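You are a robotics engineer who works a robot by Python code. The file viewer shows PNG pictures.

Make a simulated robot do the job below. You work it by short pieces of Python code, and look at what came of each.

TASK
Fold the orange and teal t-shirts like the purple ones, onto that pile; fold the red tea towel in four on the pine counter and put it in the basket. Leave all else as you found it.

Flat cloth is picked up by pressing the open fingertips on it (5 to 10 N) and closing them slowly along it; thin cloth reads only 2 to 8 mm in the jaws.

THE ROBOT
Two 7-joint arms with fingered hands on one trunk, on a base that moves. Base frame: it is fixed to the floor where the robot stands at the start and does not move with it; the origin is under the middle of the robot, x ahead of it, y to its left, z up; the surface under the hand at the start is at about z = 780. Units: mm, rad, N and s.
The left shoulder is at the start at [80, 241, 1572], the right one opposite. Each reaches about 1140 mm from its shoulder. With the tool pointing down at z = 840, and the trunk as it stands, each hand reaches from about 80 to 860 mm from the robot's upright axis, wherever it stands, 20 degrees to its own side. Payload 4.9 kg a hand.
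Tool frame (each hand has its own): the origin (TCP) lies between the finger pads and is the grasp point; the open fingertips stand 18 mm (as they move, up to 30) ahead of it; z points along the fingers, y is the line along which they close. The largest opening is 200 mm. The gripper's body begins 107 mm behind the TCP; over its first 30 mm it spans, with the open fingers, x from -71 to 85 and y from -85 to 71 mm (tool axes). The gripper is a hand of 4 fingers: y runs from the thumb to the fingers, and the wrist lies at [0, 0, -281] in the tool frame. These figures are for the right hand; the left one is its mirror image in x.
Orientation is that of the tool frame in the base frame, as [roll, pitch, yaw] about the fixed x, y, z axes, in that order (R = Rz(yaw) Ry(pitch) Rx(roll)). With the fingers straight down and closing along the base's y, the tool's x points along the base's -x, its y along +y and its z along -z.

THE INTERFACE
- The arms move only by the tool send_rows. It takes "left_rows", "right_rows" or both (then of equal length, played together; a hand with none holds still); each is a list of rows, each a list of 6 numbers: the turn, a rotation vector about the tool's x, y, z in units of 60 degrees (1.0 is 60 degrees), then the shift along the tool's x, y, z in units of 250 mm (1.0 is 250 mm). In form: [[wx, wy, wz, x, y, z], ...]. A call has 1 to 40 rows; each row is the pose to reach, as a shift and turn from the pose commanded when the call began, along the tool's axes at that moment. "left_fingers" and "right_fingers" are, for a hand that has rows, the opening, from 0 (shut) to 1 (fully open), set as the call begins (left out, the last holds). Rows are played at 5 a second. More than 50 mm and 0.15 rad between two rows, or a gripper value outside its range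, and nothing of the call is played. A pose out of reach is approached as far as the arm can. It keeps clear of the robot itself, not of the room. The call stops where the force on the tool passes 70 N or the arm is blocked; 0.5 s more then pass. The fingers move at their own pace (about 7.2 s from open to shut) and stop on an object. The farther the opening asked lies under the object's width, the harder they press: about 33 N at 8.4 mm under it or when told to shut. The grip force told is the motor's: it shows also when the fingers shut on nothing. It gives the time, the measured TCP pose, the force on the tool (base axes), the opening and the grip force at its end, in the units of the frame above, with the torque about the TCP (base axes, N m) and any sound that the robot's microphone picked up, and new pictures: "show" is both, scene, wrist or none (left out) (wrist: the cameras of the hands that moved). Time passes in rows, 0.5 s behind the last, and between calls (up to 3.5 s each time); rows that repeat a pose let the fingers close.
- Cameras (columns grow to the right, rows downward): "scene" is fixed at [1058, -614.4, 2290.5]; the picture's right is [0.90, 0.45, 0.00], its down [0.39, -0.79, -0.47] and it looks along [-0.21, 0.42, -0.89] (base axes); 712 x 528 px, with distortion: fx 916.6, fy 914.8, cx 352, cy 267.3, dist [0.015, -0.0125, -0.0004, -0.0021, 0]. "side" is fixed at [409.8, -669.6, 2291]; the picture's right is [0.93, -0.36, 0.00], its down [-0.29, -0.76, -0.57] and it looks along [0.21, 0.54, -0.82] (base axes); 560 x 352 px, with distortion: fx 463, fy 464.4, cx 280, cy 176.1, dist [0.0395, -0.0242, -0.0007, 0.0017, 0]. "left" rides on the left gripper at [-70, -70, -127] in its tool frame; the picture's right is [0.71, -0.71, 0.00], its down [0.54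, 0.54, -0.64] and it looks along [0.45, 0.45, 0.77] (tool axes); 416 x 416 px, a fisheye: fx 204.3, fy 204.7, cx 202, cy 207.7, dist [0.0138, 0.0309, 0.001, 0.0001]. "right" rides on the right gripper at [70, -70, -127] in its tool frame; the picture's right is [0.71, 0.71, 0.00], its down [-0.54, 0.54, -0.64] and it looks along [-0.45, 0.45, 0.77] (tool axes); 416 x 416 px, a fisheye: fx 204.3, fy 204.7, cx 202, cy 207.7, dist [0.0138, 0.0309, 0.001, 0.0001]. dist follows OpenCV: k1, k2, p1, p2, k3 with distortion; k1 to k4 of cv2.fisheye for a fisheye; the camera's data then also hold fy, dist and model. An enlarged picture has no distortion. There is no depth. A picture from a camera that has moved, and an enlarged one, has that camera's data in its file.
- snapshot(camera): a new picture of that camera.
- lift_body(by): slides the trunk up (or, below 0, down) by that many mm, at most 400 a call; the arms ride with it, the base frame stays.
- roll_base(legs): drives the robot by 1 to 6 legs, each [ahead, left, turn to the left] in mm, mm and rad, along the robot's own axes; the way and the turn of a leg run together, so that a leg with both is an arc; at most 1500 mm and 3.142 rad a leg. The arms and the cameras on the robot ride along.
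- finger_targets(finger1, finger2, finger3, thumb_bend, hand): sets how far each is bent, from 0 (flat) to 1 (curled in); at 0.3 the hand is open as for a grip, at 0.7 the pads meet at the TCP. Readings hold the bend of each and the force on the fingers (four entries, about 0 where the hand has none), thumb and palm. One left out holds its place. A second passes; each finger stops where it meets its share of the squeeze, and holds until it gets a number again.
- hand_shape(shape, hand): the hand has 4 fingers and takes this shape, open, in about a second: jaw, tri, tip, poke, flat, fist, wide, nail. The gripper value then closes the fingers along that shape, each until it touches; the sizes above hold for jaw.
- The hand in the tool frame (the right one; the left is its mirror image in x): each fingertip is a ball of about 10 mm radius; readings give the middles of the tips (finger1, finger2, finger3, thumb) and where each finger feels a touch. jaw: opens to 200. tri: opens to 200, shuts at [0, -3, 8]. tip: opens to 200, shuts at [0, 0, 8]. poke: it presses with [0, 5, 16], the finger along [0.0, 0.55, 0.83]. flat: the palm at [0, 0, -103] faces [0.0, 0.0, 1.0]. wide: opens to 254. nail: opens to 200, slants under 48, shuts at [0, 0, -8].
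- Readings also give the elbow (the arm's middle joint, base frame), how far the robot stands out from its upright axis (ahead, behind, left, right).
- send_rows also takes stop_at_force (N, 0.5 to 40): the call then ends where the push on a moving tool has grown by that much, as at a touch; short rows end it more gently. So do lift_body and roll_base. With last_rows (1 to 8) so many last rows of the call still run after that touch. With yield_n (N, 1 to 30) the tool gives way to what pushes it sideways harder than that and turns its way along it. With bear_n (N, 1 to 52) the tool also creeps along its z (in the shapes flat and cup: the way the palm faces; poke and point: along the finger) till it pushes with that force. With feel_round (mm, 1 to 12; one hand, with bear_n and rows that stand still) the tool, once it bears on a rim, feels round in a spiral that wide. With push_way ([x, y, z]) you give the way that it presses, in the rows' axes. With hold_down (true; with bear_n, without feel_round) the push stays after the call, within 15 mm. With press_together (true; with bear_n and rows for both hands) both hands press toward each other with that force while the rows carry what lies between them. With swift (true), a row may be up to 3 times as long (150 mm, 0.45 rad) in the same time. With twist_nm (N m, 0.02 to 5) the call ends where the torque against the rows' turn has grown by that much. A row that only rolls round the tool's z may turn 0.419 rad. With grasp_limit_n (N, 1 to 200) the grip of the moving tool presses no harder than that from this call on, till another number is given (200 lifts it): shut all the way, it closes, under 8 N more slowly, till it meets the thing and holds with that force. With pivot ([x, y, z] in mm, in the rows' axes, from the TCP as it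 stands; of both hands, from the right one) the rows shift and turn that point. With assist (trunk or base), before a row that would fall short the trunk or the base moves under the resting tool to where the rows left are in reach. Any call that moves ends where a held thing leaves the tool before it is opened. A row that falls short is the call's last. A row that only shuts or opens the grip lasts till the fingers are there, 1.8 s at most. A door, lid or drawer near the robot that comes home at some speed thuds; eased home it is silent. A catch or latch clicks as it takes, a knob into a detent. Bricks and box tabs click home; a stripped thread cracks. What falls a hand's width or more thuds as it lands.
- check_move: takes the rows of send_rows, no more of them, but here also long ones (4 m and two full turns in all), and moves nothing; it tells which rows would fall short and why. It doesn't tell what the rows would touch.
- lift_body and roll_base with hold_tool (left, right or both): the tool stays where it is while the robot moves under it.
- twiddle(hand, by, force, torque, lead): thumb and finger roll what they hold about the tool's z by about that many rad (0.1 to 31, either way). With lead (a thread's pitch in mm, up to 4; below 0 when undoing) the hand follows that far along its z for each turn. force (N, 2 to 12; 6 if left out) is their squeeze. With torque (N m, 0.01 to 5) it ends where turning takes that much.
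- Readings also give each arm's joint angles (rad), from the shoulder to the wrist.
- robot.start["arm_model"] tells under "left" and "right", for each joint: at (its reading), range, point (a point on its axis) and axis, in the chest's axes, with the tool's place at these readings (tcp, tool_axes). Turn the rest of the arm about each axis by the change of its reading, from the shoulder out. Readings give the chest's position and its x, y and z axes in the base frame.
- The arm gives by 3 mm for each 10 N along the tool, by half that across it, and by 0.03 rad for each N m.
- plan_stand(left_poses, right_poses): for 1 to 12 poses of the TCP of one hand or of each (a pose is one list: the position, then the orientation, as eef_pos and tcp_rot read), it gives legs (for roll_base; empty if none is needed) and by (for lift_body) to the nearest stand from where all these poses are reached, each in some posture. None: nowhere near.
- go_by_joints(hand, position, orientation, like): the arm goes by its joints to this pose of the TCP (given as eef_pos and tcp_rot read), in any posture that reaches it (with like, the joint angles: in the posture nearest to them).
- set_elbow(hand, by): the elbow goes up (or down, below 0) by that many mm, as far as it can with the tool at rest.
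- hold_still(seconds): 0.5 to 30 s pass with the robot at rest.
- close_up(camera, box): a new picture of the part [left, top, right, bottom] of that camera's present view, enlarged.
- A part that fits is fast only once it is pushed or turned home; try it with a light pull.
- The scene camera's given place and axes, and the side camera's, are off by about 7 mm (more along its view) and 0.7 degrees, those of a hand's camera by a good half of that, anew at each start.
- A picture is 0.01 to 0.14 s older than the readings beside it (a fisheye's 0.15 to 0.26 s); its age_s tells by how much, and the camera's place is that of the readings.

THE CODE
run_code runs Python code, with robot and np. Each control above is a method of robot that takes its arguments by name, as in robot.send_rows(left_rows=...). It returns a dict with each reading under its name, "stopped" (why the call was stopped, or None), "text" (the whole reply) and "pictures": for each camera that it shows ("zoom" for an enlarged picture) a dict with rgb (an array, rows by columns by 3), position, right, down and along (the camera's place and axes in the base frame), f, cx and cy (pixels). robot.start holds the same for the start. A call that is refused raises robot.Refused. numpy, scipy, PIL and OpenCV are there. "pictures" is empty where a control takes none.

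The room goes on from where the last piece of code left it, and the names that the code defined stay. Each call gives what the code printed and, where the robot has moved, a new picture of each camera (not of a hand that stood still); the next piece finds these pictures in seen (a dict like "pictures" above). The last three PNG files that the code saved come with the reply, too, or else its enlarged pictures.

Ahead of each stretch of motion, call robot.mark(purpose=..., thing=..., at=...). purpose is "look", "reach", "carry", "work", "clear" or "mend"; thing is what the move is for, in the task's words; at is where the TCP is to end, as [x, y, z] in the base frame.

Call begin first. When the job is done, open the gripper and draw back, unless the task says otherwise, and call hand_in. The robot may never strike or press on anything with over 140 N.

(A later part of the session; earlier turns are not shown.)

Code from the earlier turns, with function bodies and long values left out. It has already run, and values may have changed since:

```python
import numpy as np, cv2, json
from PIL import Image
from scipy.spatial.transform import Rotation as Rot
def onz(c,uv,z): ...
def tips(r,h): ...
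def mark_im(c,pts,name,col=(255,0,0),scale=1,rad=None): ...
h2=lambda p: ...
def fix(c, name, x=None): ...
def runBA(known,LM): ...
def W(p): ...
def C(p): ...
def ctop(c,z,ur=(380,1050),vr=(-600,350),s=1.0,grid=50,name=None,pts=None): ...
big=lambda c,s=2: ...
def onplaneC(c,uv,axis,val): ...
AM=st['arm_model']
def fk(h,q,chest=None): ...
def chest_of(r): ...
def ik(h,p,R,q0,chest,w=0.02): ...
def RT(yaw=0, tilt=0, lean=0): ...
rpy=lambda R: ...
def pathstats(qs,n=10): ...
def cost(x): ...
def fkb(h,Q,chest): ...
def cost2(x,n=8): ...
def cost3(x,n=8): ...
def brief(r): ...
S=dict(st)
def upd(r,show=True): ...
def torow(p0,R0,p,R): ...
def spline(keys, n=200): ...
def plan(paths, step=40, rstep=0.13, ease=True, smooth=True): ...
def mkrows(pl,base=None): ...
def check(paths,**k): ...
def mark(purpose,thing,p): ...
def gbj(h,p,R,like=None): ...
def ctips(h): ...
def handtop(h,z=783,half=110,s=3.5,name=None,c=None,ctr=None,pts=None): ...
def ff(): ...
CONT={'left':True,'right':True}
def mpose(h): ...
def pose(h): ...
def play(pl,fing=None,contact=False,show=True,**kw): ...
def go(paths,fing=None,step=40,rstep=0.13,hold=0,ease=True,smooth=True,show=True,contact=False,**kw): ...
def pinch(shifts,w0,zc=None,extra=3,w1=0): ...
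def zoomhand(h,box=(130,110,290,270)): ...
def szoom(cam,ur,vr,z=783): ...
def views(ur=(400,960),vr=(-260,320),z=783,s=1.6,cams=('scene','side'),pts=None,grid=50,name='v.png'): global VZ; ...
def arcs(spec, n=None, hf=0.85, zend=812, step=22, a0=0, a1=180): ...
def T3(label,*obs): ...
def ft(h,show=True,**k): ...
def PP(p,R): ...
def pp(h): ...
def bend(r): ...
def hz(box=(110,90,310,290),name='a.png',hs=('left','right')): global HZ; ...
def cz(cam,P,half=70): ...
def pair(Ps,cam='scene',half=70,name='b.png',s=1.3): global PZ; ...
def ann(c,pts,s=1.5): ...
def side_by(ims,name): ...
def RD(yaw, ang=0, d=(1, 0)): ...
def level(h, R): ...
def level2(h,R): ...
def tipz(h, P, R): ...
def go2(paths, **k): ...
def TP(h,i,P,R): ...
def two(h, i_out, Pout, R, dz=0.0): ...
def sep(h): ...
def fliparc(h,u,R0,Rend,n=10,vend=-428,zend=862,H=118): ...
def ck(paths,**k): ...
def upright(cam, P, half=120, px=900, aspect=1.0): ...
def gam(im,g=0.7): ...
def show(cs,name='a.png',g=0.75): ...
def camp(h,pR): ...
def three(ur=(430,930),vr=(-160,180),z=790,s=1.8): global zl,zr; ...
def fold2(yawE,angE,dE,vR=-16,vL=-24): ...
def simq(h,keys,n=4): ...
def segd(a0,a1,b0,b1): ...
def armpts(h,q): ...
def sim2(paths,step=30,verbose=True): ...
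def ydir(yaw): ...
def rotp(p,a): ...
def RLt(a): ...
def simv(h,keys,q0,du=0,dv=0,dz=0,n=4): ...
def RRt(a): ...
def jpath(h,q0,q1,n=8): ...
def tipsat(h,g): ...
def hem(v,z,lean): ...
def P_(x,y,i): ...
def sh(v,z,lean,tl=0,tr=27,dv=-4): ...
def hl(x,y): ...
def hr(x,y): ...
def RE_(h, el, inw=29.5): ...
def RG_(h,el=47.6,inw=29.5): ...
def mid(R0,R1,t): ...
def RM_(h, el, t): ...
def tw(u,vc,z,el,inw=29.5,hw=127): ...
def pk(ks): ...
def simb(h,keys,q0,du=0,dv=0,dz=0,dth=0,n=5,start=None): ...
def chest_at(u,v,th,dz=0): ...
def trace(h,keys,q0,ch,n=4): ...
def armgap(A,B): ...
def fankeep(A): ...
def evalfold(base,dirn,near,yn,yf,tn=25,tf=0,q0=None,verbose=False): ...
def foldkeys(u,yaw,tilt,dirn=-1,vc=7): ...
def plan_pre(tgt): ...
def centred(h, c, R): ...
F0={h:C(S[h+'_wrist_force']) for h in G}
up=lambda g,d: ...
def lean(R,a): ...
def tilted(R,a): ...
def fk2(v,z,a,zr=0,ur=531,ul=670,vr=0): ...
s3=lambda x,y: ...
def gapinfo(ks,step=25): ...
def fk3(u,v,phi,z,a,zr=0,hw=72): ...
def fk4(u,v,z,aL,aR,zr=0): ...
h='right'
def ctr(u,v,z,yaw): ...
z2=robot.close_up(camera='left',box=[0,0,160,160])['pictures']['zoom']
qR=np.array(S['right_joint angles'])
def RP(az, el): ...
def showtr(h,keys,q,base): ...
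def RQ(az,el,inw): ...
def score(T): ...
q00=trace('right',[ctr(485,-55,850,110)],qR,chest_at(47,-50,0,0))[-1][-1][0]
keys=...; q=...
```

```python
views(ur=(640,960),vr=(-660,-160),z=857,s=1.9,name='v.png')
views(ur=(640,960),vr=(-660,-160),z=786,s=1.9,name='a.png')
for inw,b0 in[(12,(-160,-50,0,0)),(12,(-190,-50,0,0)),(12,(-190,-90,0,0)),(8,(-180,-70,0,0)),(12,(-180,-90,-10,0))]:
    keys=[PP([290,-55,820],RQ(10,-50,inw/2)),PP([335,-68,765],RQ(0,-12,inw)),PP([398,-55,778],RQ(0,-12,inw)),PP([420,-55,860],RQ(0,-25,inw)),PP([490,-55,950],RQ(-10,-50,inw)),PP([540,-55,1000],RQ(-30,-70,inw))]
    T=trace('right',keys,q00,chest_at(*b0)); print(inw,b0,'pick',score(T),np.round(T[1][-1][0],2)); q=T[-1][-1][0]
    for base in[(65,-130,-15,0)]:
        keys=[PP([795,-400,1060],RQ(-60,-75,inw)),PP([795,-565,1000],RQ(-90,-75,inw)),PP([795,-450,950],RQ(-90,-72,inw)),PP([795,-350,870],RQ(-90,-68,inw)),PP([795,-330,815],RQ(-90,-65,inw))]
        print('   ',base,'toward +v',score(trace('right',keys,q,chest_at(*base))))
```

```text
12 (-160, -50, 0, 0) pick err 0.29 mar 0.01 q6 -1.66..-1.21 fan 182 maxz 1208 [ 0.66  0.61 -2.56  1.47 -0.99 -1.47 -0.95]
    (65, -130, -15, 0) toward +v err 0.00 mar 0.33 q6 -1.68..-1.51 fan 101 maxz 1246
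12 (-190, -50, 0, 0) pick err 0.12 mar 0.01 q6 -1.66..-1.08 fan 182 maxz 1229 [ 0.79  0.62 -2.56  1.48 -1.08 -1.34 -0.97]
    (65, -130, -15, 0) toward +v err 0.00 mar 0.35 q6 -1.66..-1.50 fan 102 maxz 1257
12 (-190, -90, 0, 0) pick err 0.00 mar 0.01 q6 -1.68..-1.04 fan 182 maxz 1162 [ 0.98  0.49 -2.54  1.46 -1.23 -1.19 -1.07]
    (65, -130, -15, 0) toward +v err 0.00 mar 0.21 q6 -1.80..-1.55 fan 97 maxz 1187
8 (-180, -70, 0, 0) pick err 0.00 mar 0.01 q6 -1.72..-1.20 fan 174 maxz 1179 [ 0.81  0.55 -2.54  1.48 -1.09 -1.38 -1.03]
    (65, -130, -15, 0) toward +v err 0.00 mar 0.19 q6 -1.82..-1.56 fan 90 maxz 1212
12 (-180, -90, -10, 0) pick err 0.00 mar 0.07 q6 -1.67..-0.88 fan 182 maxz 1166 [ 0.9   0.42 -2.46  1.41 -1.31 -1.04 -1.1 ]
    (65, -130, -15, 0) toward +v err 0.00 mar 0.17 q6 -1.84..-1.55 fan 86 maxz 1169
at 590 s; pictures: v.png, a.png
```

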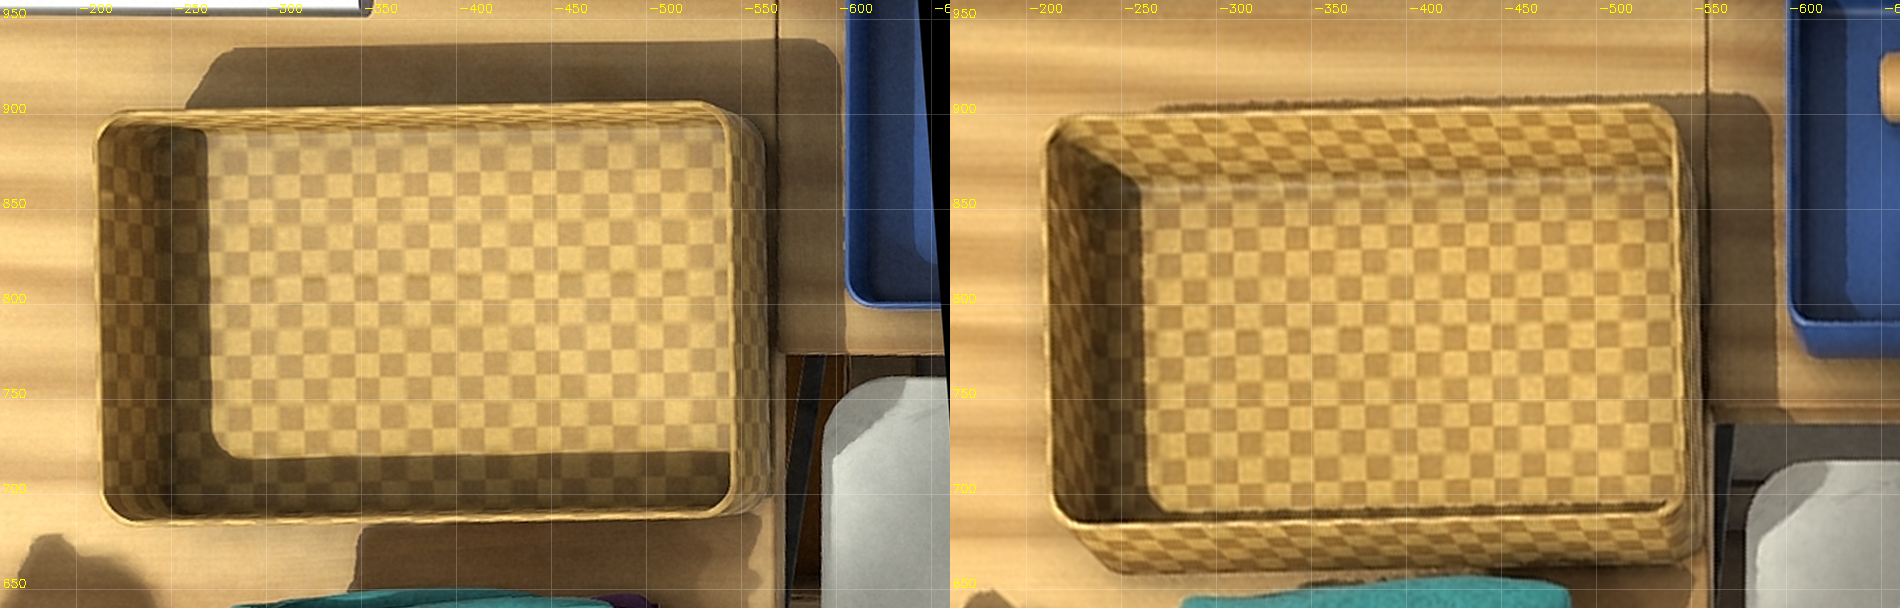

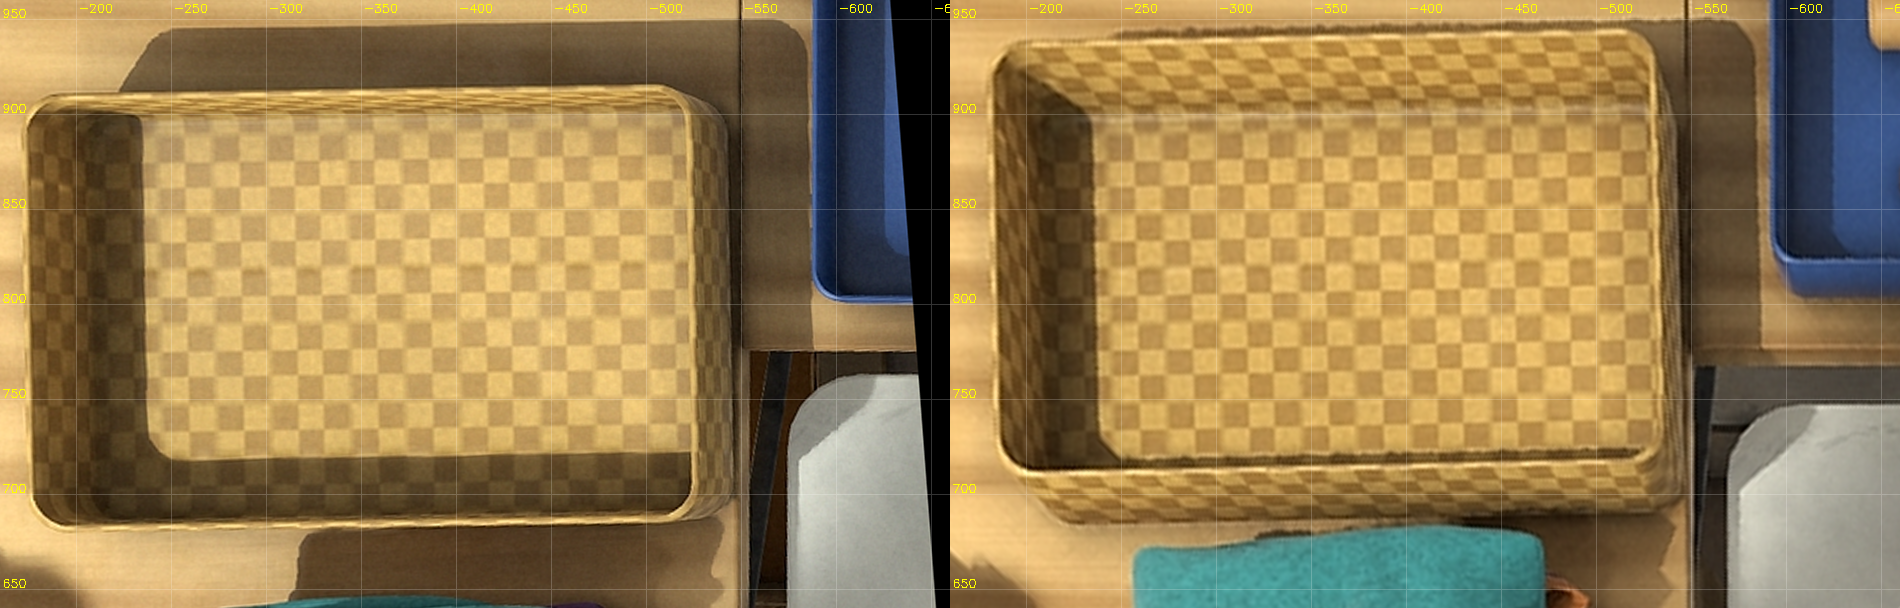

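```python
def legto(u,v,th):
    xy=S['robot x, y, heading']; b=C(np.array([xy[0],xy[1],0])); hd=xy[2]-np.radians(22.44); dth=np.radians(th)-hd
    d=Rot.from_euler('z',-hd-dth/2).apply([u-b[0],v-b[1],0]); return [float(d[0]),float(d[1]),float(dth)]
def basepos():
    xy=S['robot x, y, heading']; return np.round(np.r_[C(np.array([xy[0],xy[1],0]))[:2],np.degrees(xy[2])-22.44],1)
mark('reach','red tea towel: creased end',[320,-70,775])
r=go2({'right':[ctr(485,-55,815,116),ctr(487,-50,865,108)]},step=25)
leg=legto(-180,-90,-10); print(leg)
r=upd(robot.roll_base(legs=[leg])); CONT['left']=False;CONT['right']=False
print(basepos(),pp('right'))
views(ur=(320,690),vr=(-240,160),z=788,s=2.4)
c1=upright('scene',[410,-55,785],half=110,px=900); c2=upright('side',[410,-55,785],half=110,px=900); show([c1,c2],'b.png')
```

```text
3 rows
t=591.3 stopped=stopped in row 3 (right hand): the held thing left the tool; the commanded pose is now the measured one
 left C=[455.4 299.8 874.2] F=[-0.6 -1.6  0.6] w=63.9 gf=0.1 q=[ 1.56  1.44 -2.49  2.27  0.53 -0.7   1.15] elb=[ 163.  627. 1375.]
 right C=[484.2 -52.9 855.3] F=[ 1.2  1.  -0.2] w=78.1 gf=0.1 q=[ 0.84  0.49 -1.82  1.99  0.49 -1.83 -2.37] elb=[ 293. -417. 1068.]
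1 rows
t=592.1 stopped=None
 left C=[455.6 299.7 874.1] F=[-0.5 -1.5  0.5] w=63.9 gf=0.1 q=[ 1.56  1.44 -2.49  2.27  0.53 -0.7   1.15] elb=[ 162.  626. 1375.]
 right C=[485.6 -50.5 872.7] F=[ 0.2 -0.6  2.2] w=78.1 gf=0.0 q=[ 0.8   0.5  -1.78  2.01  0.51 -1.86 -2.29] elb=[ 302. -416. 1072.]
[-224.44228205148679, -57.95578406957659, -0.1718810410519054]
t=594.4 stopped=None
 left C=[279.4 188.4 874.3] F=[ 1.9 -1.1  0.3] w=63.9 gf=0.1 q=[ 1.56  1.44 -2.49  2.27  0.53 -0.7   1.15] elb=[  47.  561. 1375.]
 right C=[ 249.4 -161.9  873.5] F=[0.  0.6 0.8] w=78.1 gf=0.1 q=[ 0.8   0.5  -1.78  2.01  0.51 -1.86 -2.29] elb=[   6. -491. 1072.]
[-179.5  -90.8  -10. ] [ 249.3735525  -161.96733764  865.50006466]
at 594 s; pictures: scene, right, left, side, v.png, b.png
```

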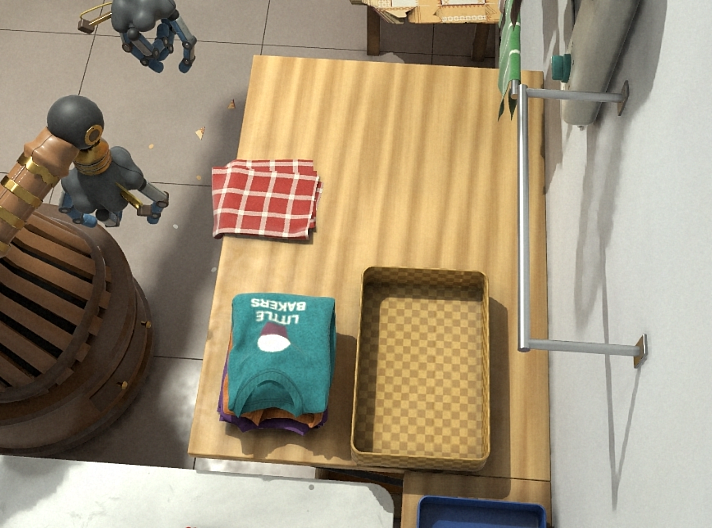

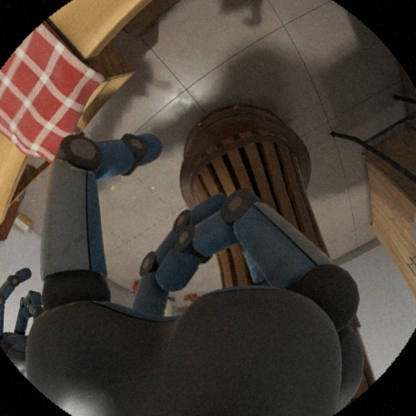

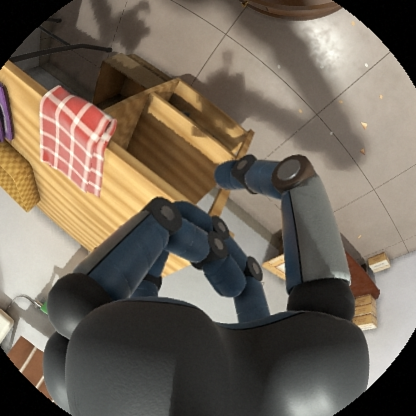

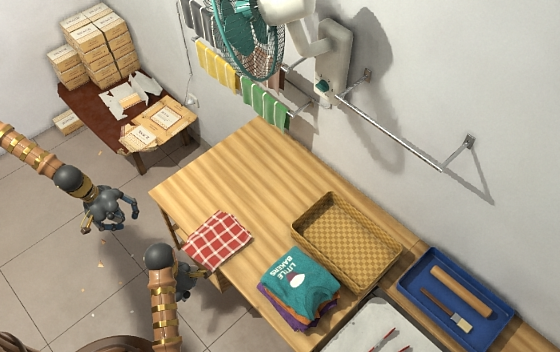

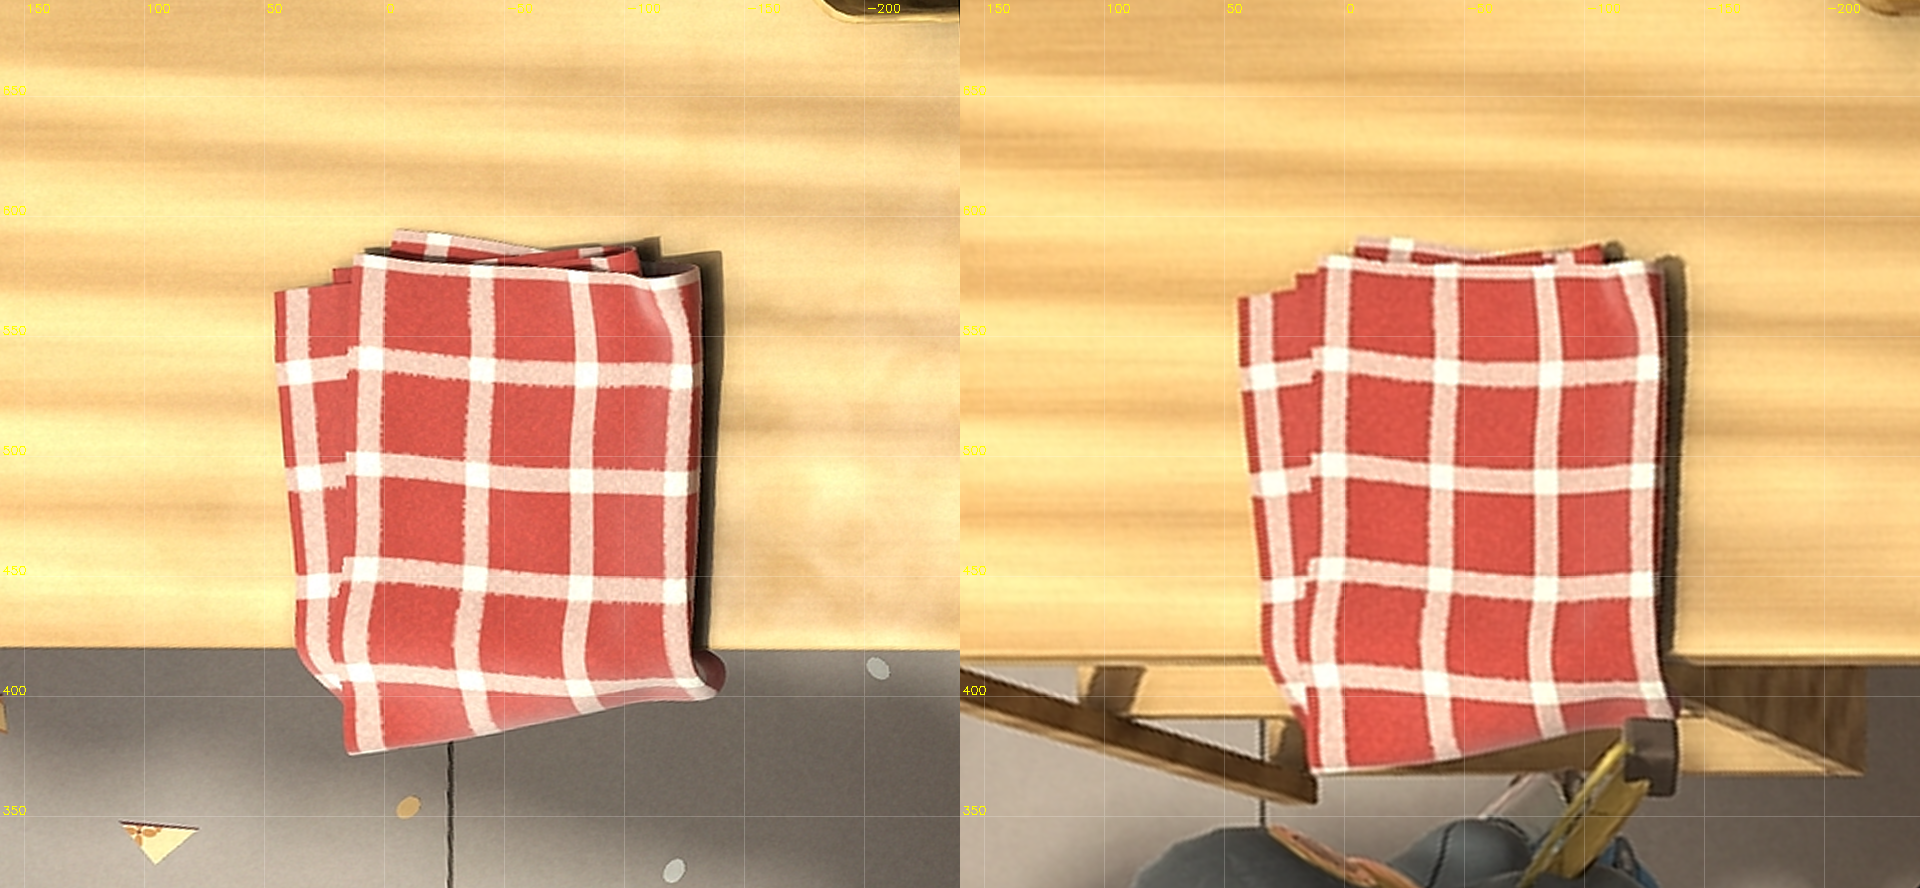

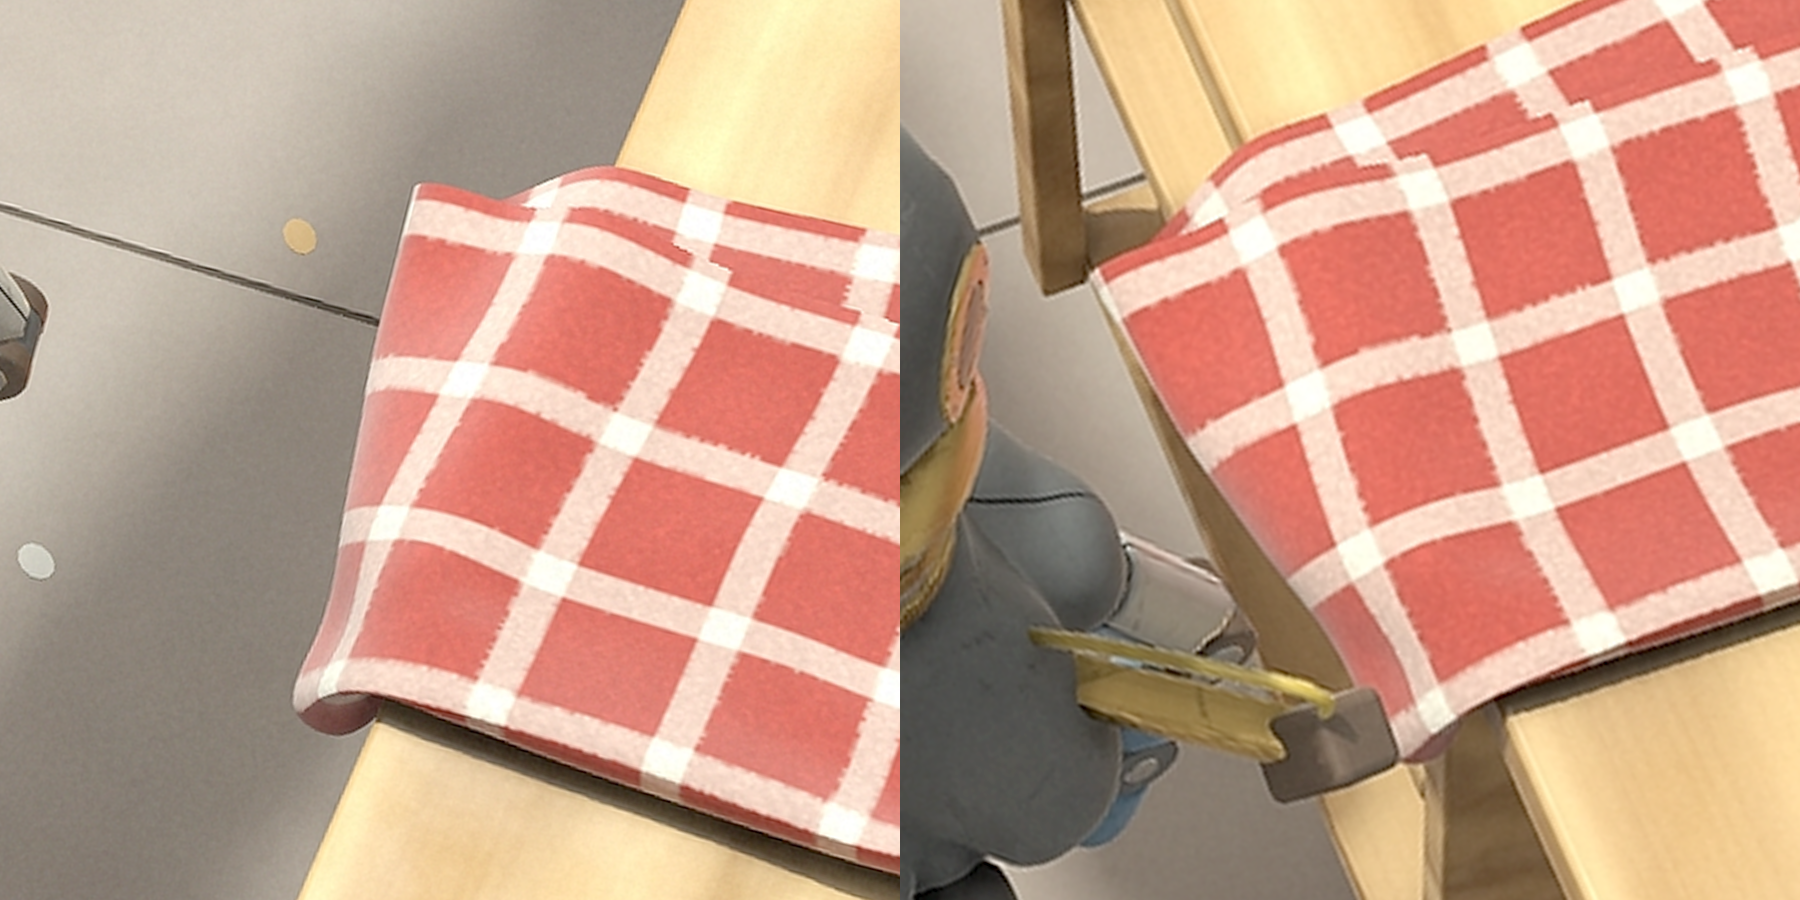

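```python
cL=upright('left',[405,-50,770],half=120,px=900); cR=upright('right',[405,-50,770],half=120,px=900); show([cL,cR],'a.png',g=0.65)
print(np.round(C(cL['position'])),np.round(C(cR['position'])))
```

```text
[163. 163. 986.] [ 327. -221. 1001.]
at 594 s; pictures: a.png
```

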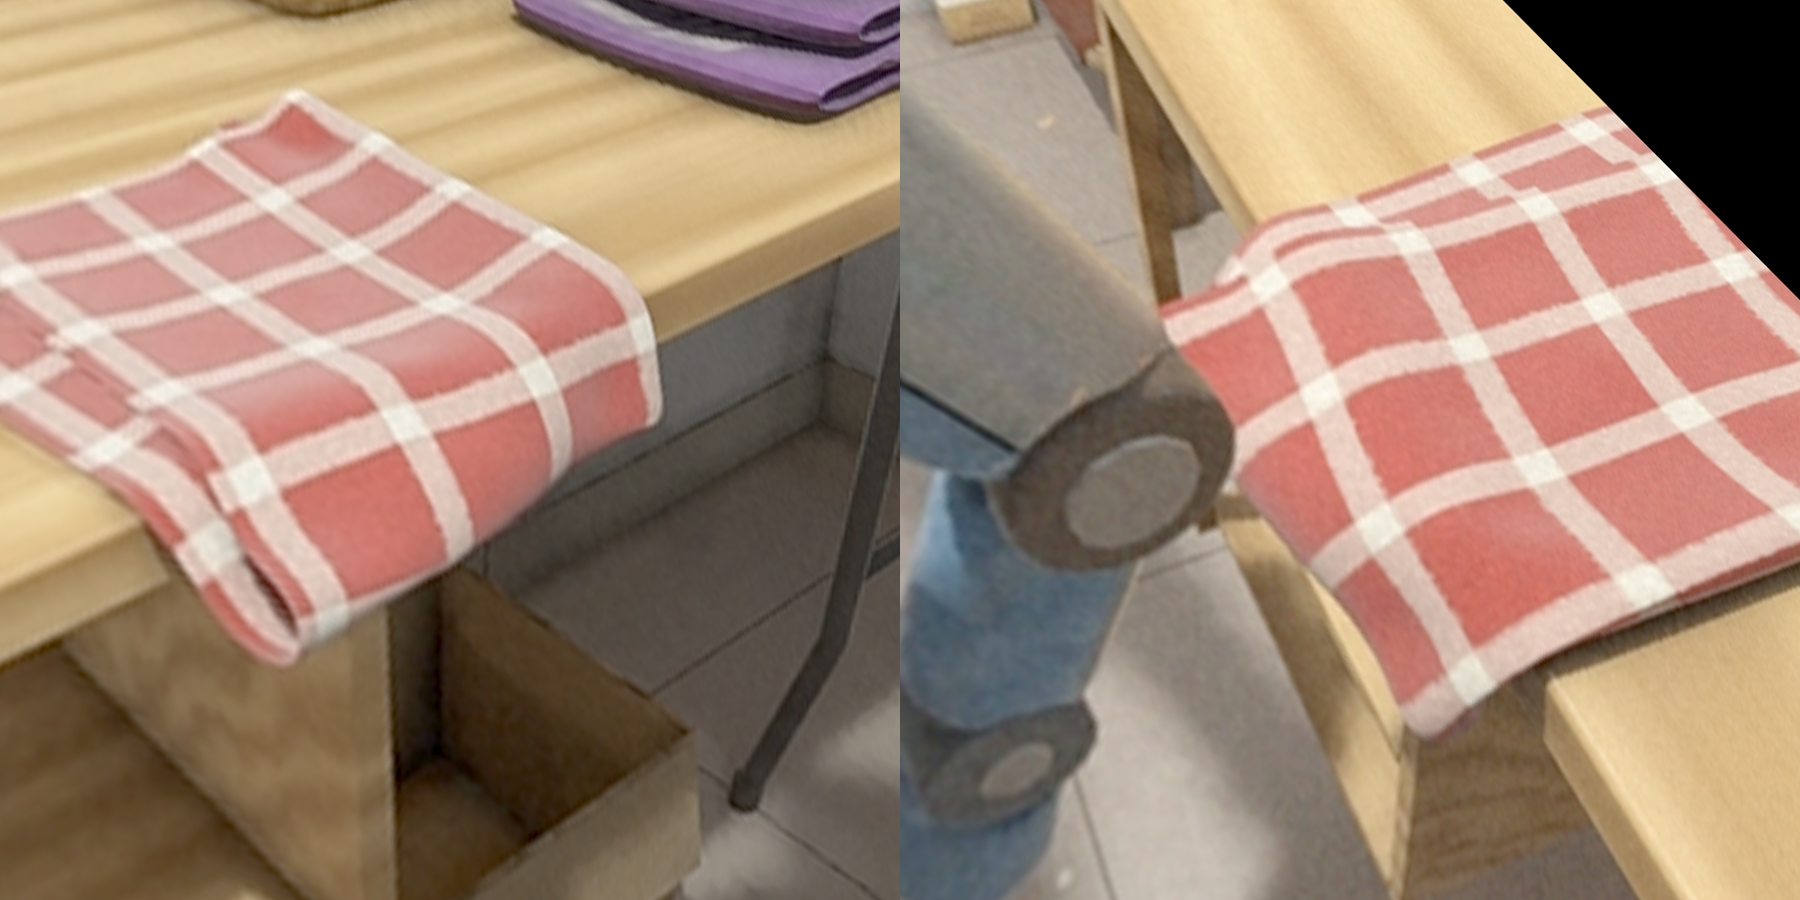

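```python
for a,b in zip([(243,485),(407,422),(538,377),(640,335),(325,618),(460,548),(562,470)],[(1265,282),(1322,395),(1380,530),(1470,677),(1172,325),(1240,455),(1322,578)]):
    T3('pt',(cL,a),(cR,(b[0]-900,b[1])))
T3('top front edge',(cL,(645,297)),(cR,(1552-900,682))); 
print(np.round(C(onz(cR,(1552-900,682),781))),np.round(C(onz(cL,(655,345),759))),np.round(C(onz(cL,(645,297),781))))
R0=RQ(0,-12,12)
keys=[PP([285,-115,815],mid(mpose('right')[1],R0,.5)),PP([325,-72,762],R0)]
sim2({'right':keys,'left':[mpose('left')]*2}); print(ck({'right':keys+[PP([400,-55,765],R0)]}))
```

```text
pt [407.5  10.6 782.7] [3.4 3.4]
pt [404.2 -37.3 782.7] [2.6 2.6]
pt [400.6 -81.2 780.3] [2.9 2.9]
pt [ 402.3 -123.9  777.1] [2.5 2.5]
pt [376.2  15.3 768. ] [1.5 1.5]
pt [380.1 -31.8 760.6] [0.3 0.3]
pt [386.3 -76.4 759.8] [2. 2.]
top front edge [ 414.1 -135.8  782.1] [0.3 0.3]
[ 414. -135.  781.] [ 419. -148.  759.] [ 416. -138.  781.]
0 [[420, 420], [408, 373]] {'right': ([2.0, 0.4, -1.8, -2.3], np.float64(0.0), [-2, -497, 1073]), 'left': ([2.3, 0.5, -0.7, 1.2], np.float64(0.0), [49, 560, 1376])}
2 [[418, 418], [401, 363]] {'right': ([2.1, 0.2, -1.5, -2.2], np.float64(0.0), [-17, -523, 1079]), 'left': ([2.3, 0.5, -0.7, 1.2], np.float64(0.0), [49, 560, 1376])}
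4 [[429, 427], [400, 355]] {'right': ([2.0, -0.1, -1.3, -2.0], np.float64(0.0), [-30, -539, 1083]), 'left': ([2.3, 0.5, -0.7, 1.2], np.float64(0.0), [49, 560, 1376])}
6 [[455, 450], [403, 353]] {'right': ([1.9, -0.5, -1.1, -1.7], np.float64(0.0), [-43, -533, 1076]), 'left': ([2.3, 0.5, -0.7, 1.2], np.float64(0.0), [49, 560, 1376])}
8 [[491, 477], [414, 357]] {'right': ([1.7, -1.0, -1.0, -1.4], np.float64(0.0), [-49, -505, 1061]), 'left': ([2.3, 0.5, -0.7, 1.2], np.float64(0.0), [49, 560, 1376])}
10 [[526, 499], [430, 366]] {'right': ([1.4, -1.3, -1.1, -1.1], np.float64(0.0), [-49, -465, 1048]), 'left': ([2.3, 0.5, -0.7, 1.2], np.float64(0.0), [49, 560, 1376])}
14 rows: every row is in reach
at 594 s; pictures: scene, side
```

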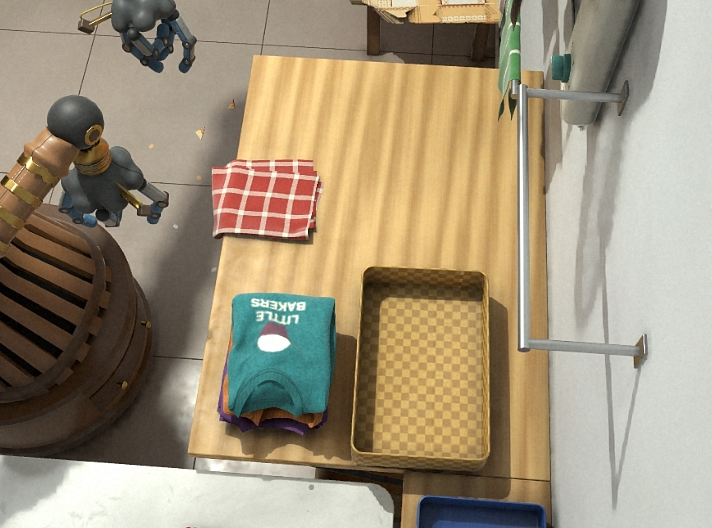

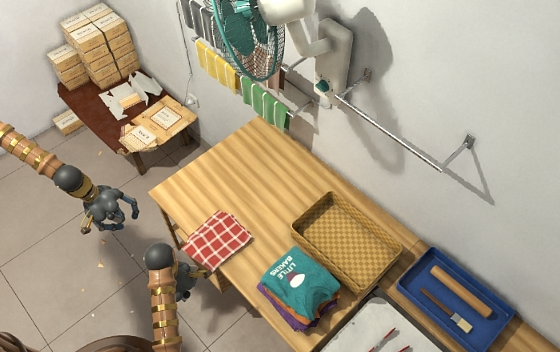

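```python
qR=np.array(S['right_joint angles'])
for dz in(-140,-180):
  for el in(18,26):
    R0=RQ(0,el,12); c=np.array([396,-57,772.]); pre=c-70*R0[:,2]
    keys=[PP([290,-120,700],mid(RT(98),R0,.5)),PP(pre,R0),PP(c,R0)]
    print(dz,el); showtr('right',keys,qR,(-179.5,-90.8,-10,dz))
```

```text
-140 18
[ 284. -121.  705.] [ 1.    0.65 -2.5   2.01 -0.56 -1.22 -1.72] 0.0 elb [ -29. -557.  953.] wr [  60. -160.  870.]
[323. -73. 748.] [ 0.59  0.51 -2.4   1.34 -1.6  -1.48 -0.98] 0.0 elb [  10. -452.  922.] wr [  62. -132.  664.]
[389. -59. 770.] [ 0.5   0.52 -2.21  1.31 -1.58 -1.37 -0.98] 0.0 elb [  33. -439.  928.] wr [ 127. -117.  685.]
-140 26
[ 283. -121.  704.] [ 0.99  0.66 -2.53  1.98 -0.66 -1.22 -1.65] 0.0 elb [ -27. -557.  953.] wr [  49. -161.  854.]
[327. -73. 739.] [ 0.38  0.49 -2.29  1.12 -1.63 -1.62 -0.88] 0.0 elb [  27. -411.  920.] wr [  81. -132.  618.]
[389. -59. 769.] [ 0.31  0.54 -2.16  1.13 -1.61 -1.53 -0.88] 0.0 elb [  56. -407.  933.] wr [ 142. -117.  648.]
-180 18
[ 284. -121.  705.] [ 0.99  0.68 -2.47  2.1  -0.51 -1.29 -1.78] 0.0 elb [ -23. -564.  919.] wr [  60. -160.  870.]
[323. -73. 748.] [ 0.67  0.55 -2.43  1.48 -1.6  -1.44 -1.08] 0.0 elb [  10. -476.  890.] wr [  62. -132.  664.]
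[389. -59. 770.] [ 0.58  0.55 -2.24  1.45 -1.58 -1.33 -1.07] 0.0 elb [  30. -462.  893.] wr [ 127. -117.  685.]
-180 26
[ 283. -121.  704.] [ 0.98  0.68 -2.51  2.08 -0.62 -1.28 -1.72] 0.0 elb [ -20. -565.  920.] wr [  49. -161.  854.]
[327. -73. 739.] [ 0.53  0.52 -2.35  1.29 -1.68 -1.56 -0.98] 0.0 elb [  23. -444.  885.] wr [  81. -132.  618.]
[389. -59. 769.] [ 0.44  0.55 -2.19  1.29 -1.66 -1.46 -0.98] 0.0 elb [  48. -437.  895.] wr [ 142. -117.  648.]
at 594 s; pictures: none, as the robot has not moved
```

```python
R0=RQ(0,22,12); cpin=np.array([396,-57,772.]); pre=cpin-75*R0[:,2]
mark('reach','red tea towel: creased end',pre)
r=upd(robot.lift_body(by=-130)); CONT['left']=False;CONT['right']=False
p0,Rn=mpose('right')
keys=[PP([285,-120,722],mid(Rn,R0,.55)),PP(pre,R0)]
t=ck({'right':keys+[PP(cpin,R0)]}); print(t)
if 'every row' in t:
    r=go({'right':keys},step=35,rstep=0.14)
    print(np.round(ctips('right'),0))
    cR=upright('right',[400,-57,760],half=85,px=900); cL=upright('left',[400,-50,760],half=100,px=900); show([cL,cR],'a.png',g=0.6)
    print(np.round(C(cL['position'])),np.round(C(cR['position'])))
```

```text
t=596.6 stopped=None
 left C=[279.4 188.2 745.2] F=[-0.4  0.6  1.2] w=63.9 gf=0.0 q=[ 1.56  1.44 -2.49  2.27  0.53 -0.7   1.15] elb=[  47.  562. 1245.]
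 right C=[ 249.5 -162.2  744.2] F=[-0.6 -1.2  2.8] w=78.1 gf=0.1 q=[ 0.8   0.5  -1.78  2.02  0.51 -1.86 -2.29] elb=[   7. -491.  942.]
18 rows: right hand would fall short: row 11, 12, 13, 14 (row 11: joint 3 at its end (1 is at the shoulder); short by 7.0 mm and 0.14 rad; another posture of the arm reaches the last pose; with assist the robot looks for a place from which
at 597 s; pictures: scene, right, left, side
```

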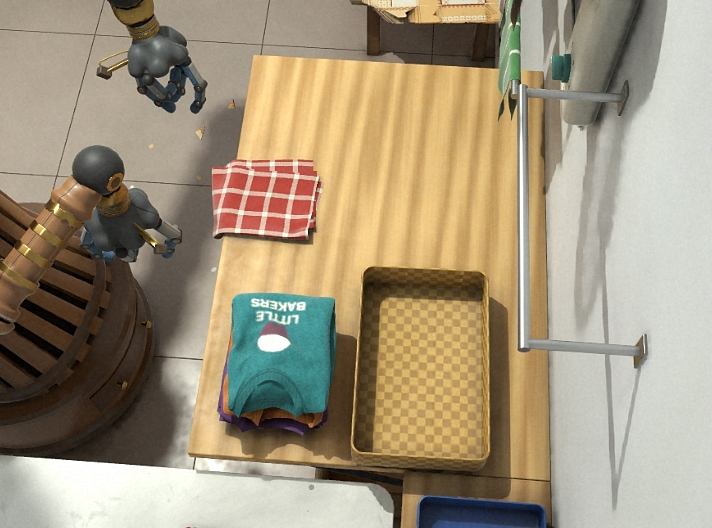

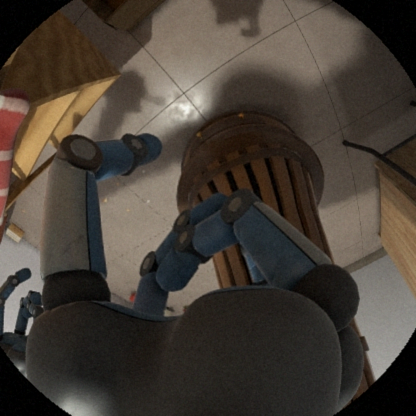

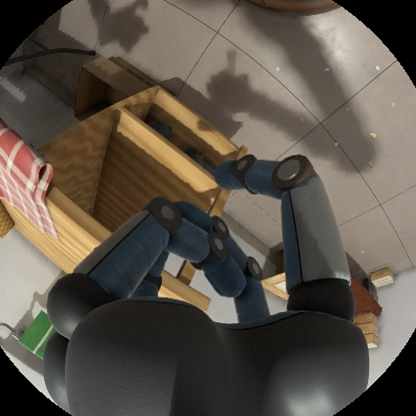

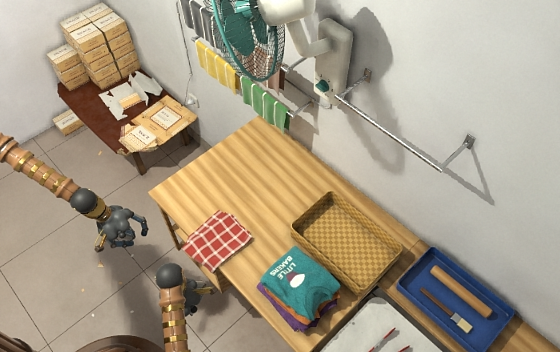

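```python
cL=upright('left',[400,-40,760],half=100,px=900); cR=upright('right',[400,-90,760],half=100,px=900); show([cL,cR],'a.png',g=0.6)
print(np.round(C(cL['position'])),np.round(C(cR['position'])))
for inw in(12,6):
  R0=RQ(0,22,inw); pre=cpin-62*R0[:,2]
  for m,Rm in[([310,-110,735],mid(Rn,R0,.55)),([325,-75,740],mid(Rn,R0,.6)),([320,-50,740],RQ(0,-25,0)),([320,-90,760],RQ(0,-25,-5)),([325,-100,700],RQ(0,-25,0))]:
    print(inw,m,ck({'right':[PP(m,Rm),PP(pre,R0),PP(cpin,R0)]})[:150])
```

```text
[163. 163. 857.] [ 327. -221.  872.]
12 [310, -110, 735] 18 rows: every row is in reach
12 [325, -75, 740] 18 rows: every row is in reach
12 [320, -50, 740] 18 rows: every row is in reach
12 [320, -90, 760] 18 rows: every row is in reach
12 [325, -100, 700] 18 rows: every row is in reach
6 [310, -110, 735] 18 rows: every row is in reach
6 [325, -75, 740] 18 rows: every row is in reach
6 [320, -50, 740] 18 rows: every row is in reach
6 [320, -90, 760] 18 rows: every row is in reach
6 [325, -100, 700] 18 rows: every row is in reach
at 597 s; pictures: scene, side, a.png
```

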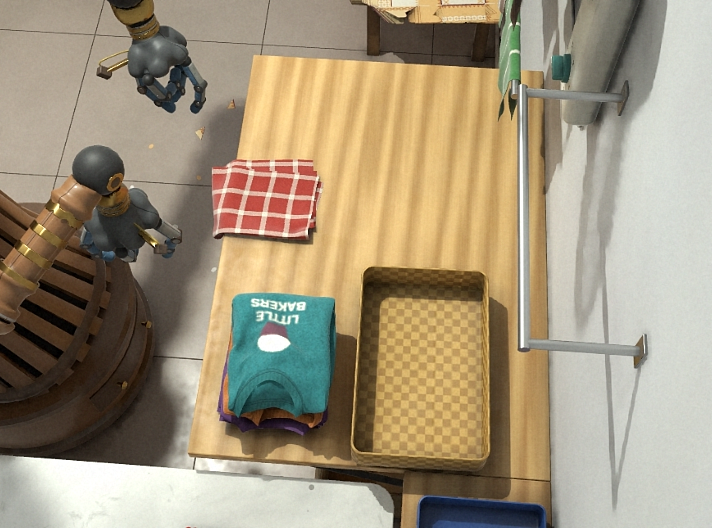

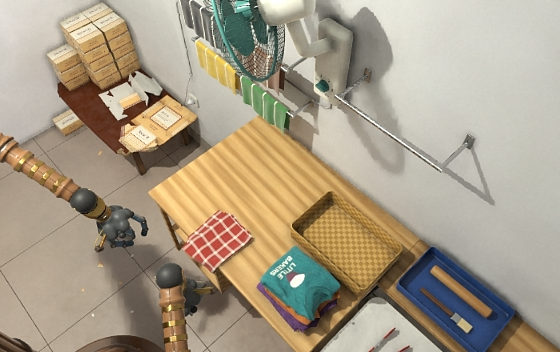

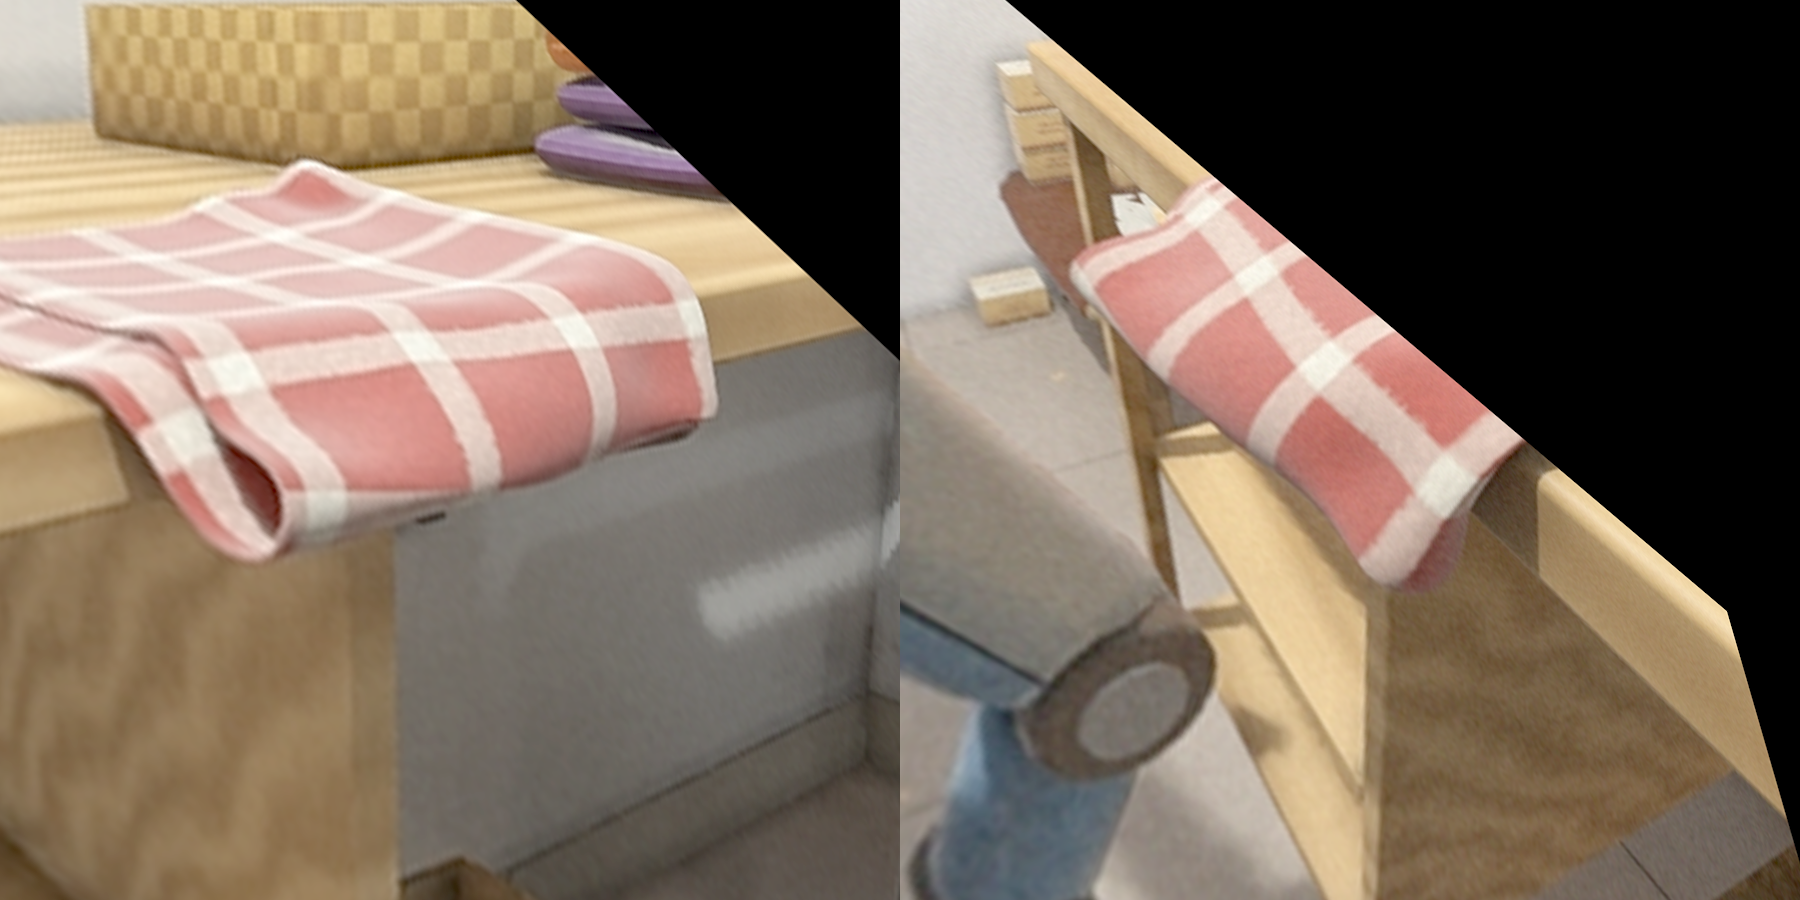

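```python
def hray(c,uv):
    d=np.array(c['along'])+(uv[0]-c['cx'])/c['f']*np.array(c['right'])+(uv[1]-c['cy'])/c['f']*np.array(c['down']); return C(c['position']),C(d)
a,da=hray(cL,(397,600)); b,db=hray(cR,(488,620))
t=np.linalg.solve(np.c_[da[:2],-db[:2]],(b-a)[:2]); print(a+t[0]*da,b+t[1]*db)
for inw in(12,):
  R0=RQ(0,22,inw); pre=cpin-62*R0[:,2]
  ks=[PP([315,-100,735],mid(Rn,R0,.58)),PP(pre,R0)]
  for k in ks+[PP(cpin,R0)]: print(np.round(tipsat('right',k)))
```

```text
[435.81567235 -52.82658699 708.74499005] [435.81567235 -52.82658699 648.88257512]
[[ 294. -106.  688.]
 [ 338.  -94.  785.]]
[[360. -70. 701.]
 [319. -70. 801.]]
[[416. -57. 724.]
 [375. -57. 823.]]
at 597 s; pictures: none, as the robot has not moved
```

```python
mark('reach','red tea towel: creased end',pre)
r=go({'right':ks},step=35,rstep=0.14)
print(np.round(ctips('right'),0))
cR=upright('right',[400,-57,760],half=85,px=900); cL=upright('left',[400,-50,760],half=100,px=900); show([cL,cR],'a.png',g=0.6)
print(np.round(C(cL['position'])),np.round(C(cR['position'])))
```

```text
16 rows
t=600.2 stopped=None
 left C=[279.5 188.3 744.6] F=[0.4 0.4 1.3] w=63.9 gf=0.2 q=[ 1.56  1.44 -2.49  2.27  0.53 -0.7   1.16] elb=[  48.  561. 1245.]
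 right C=[333.3 -71.1 745.6] F=[-0.3 -4.4  5.4] w=78.1 gf=0.1 q=[ 0.7   0.38 -2.31  1.19 -1.85 -1.4  -0.89] elb=[ -30. -428.  911.]
[[272. -58. 720.]
 [361. -69. 701.]
 [307. -94. 735.]
 [320. -69. 800.]]
[163. 163. 857.] [ 204. -166.  768.]
at 600 s; pictures: scene, right, side, a.png
```

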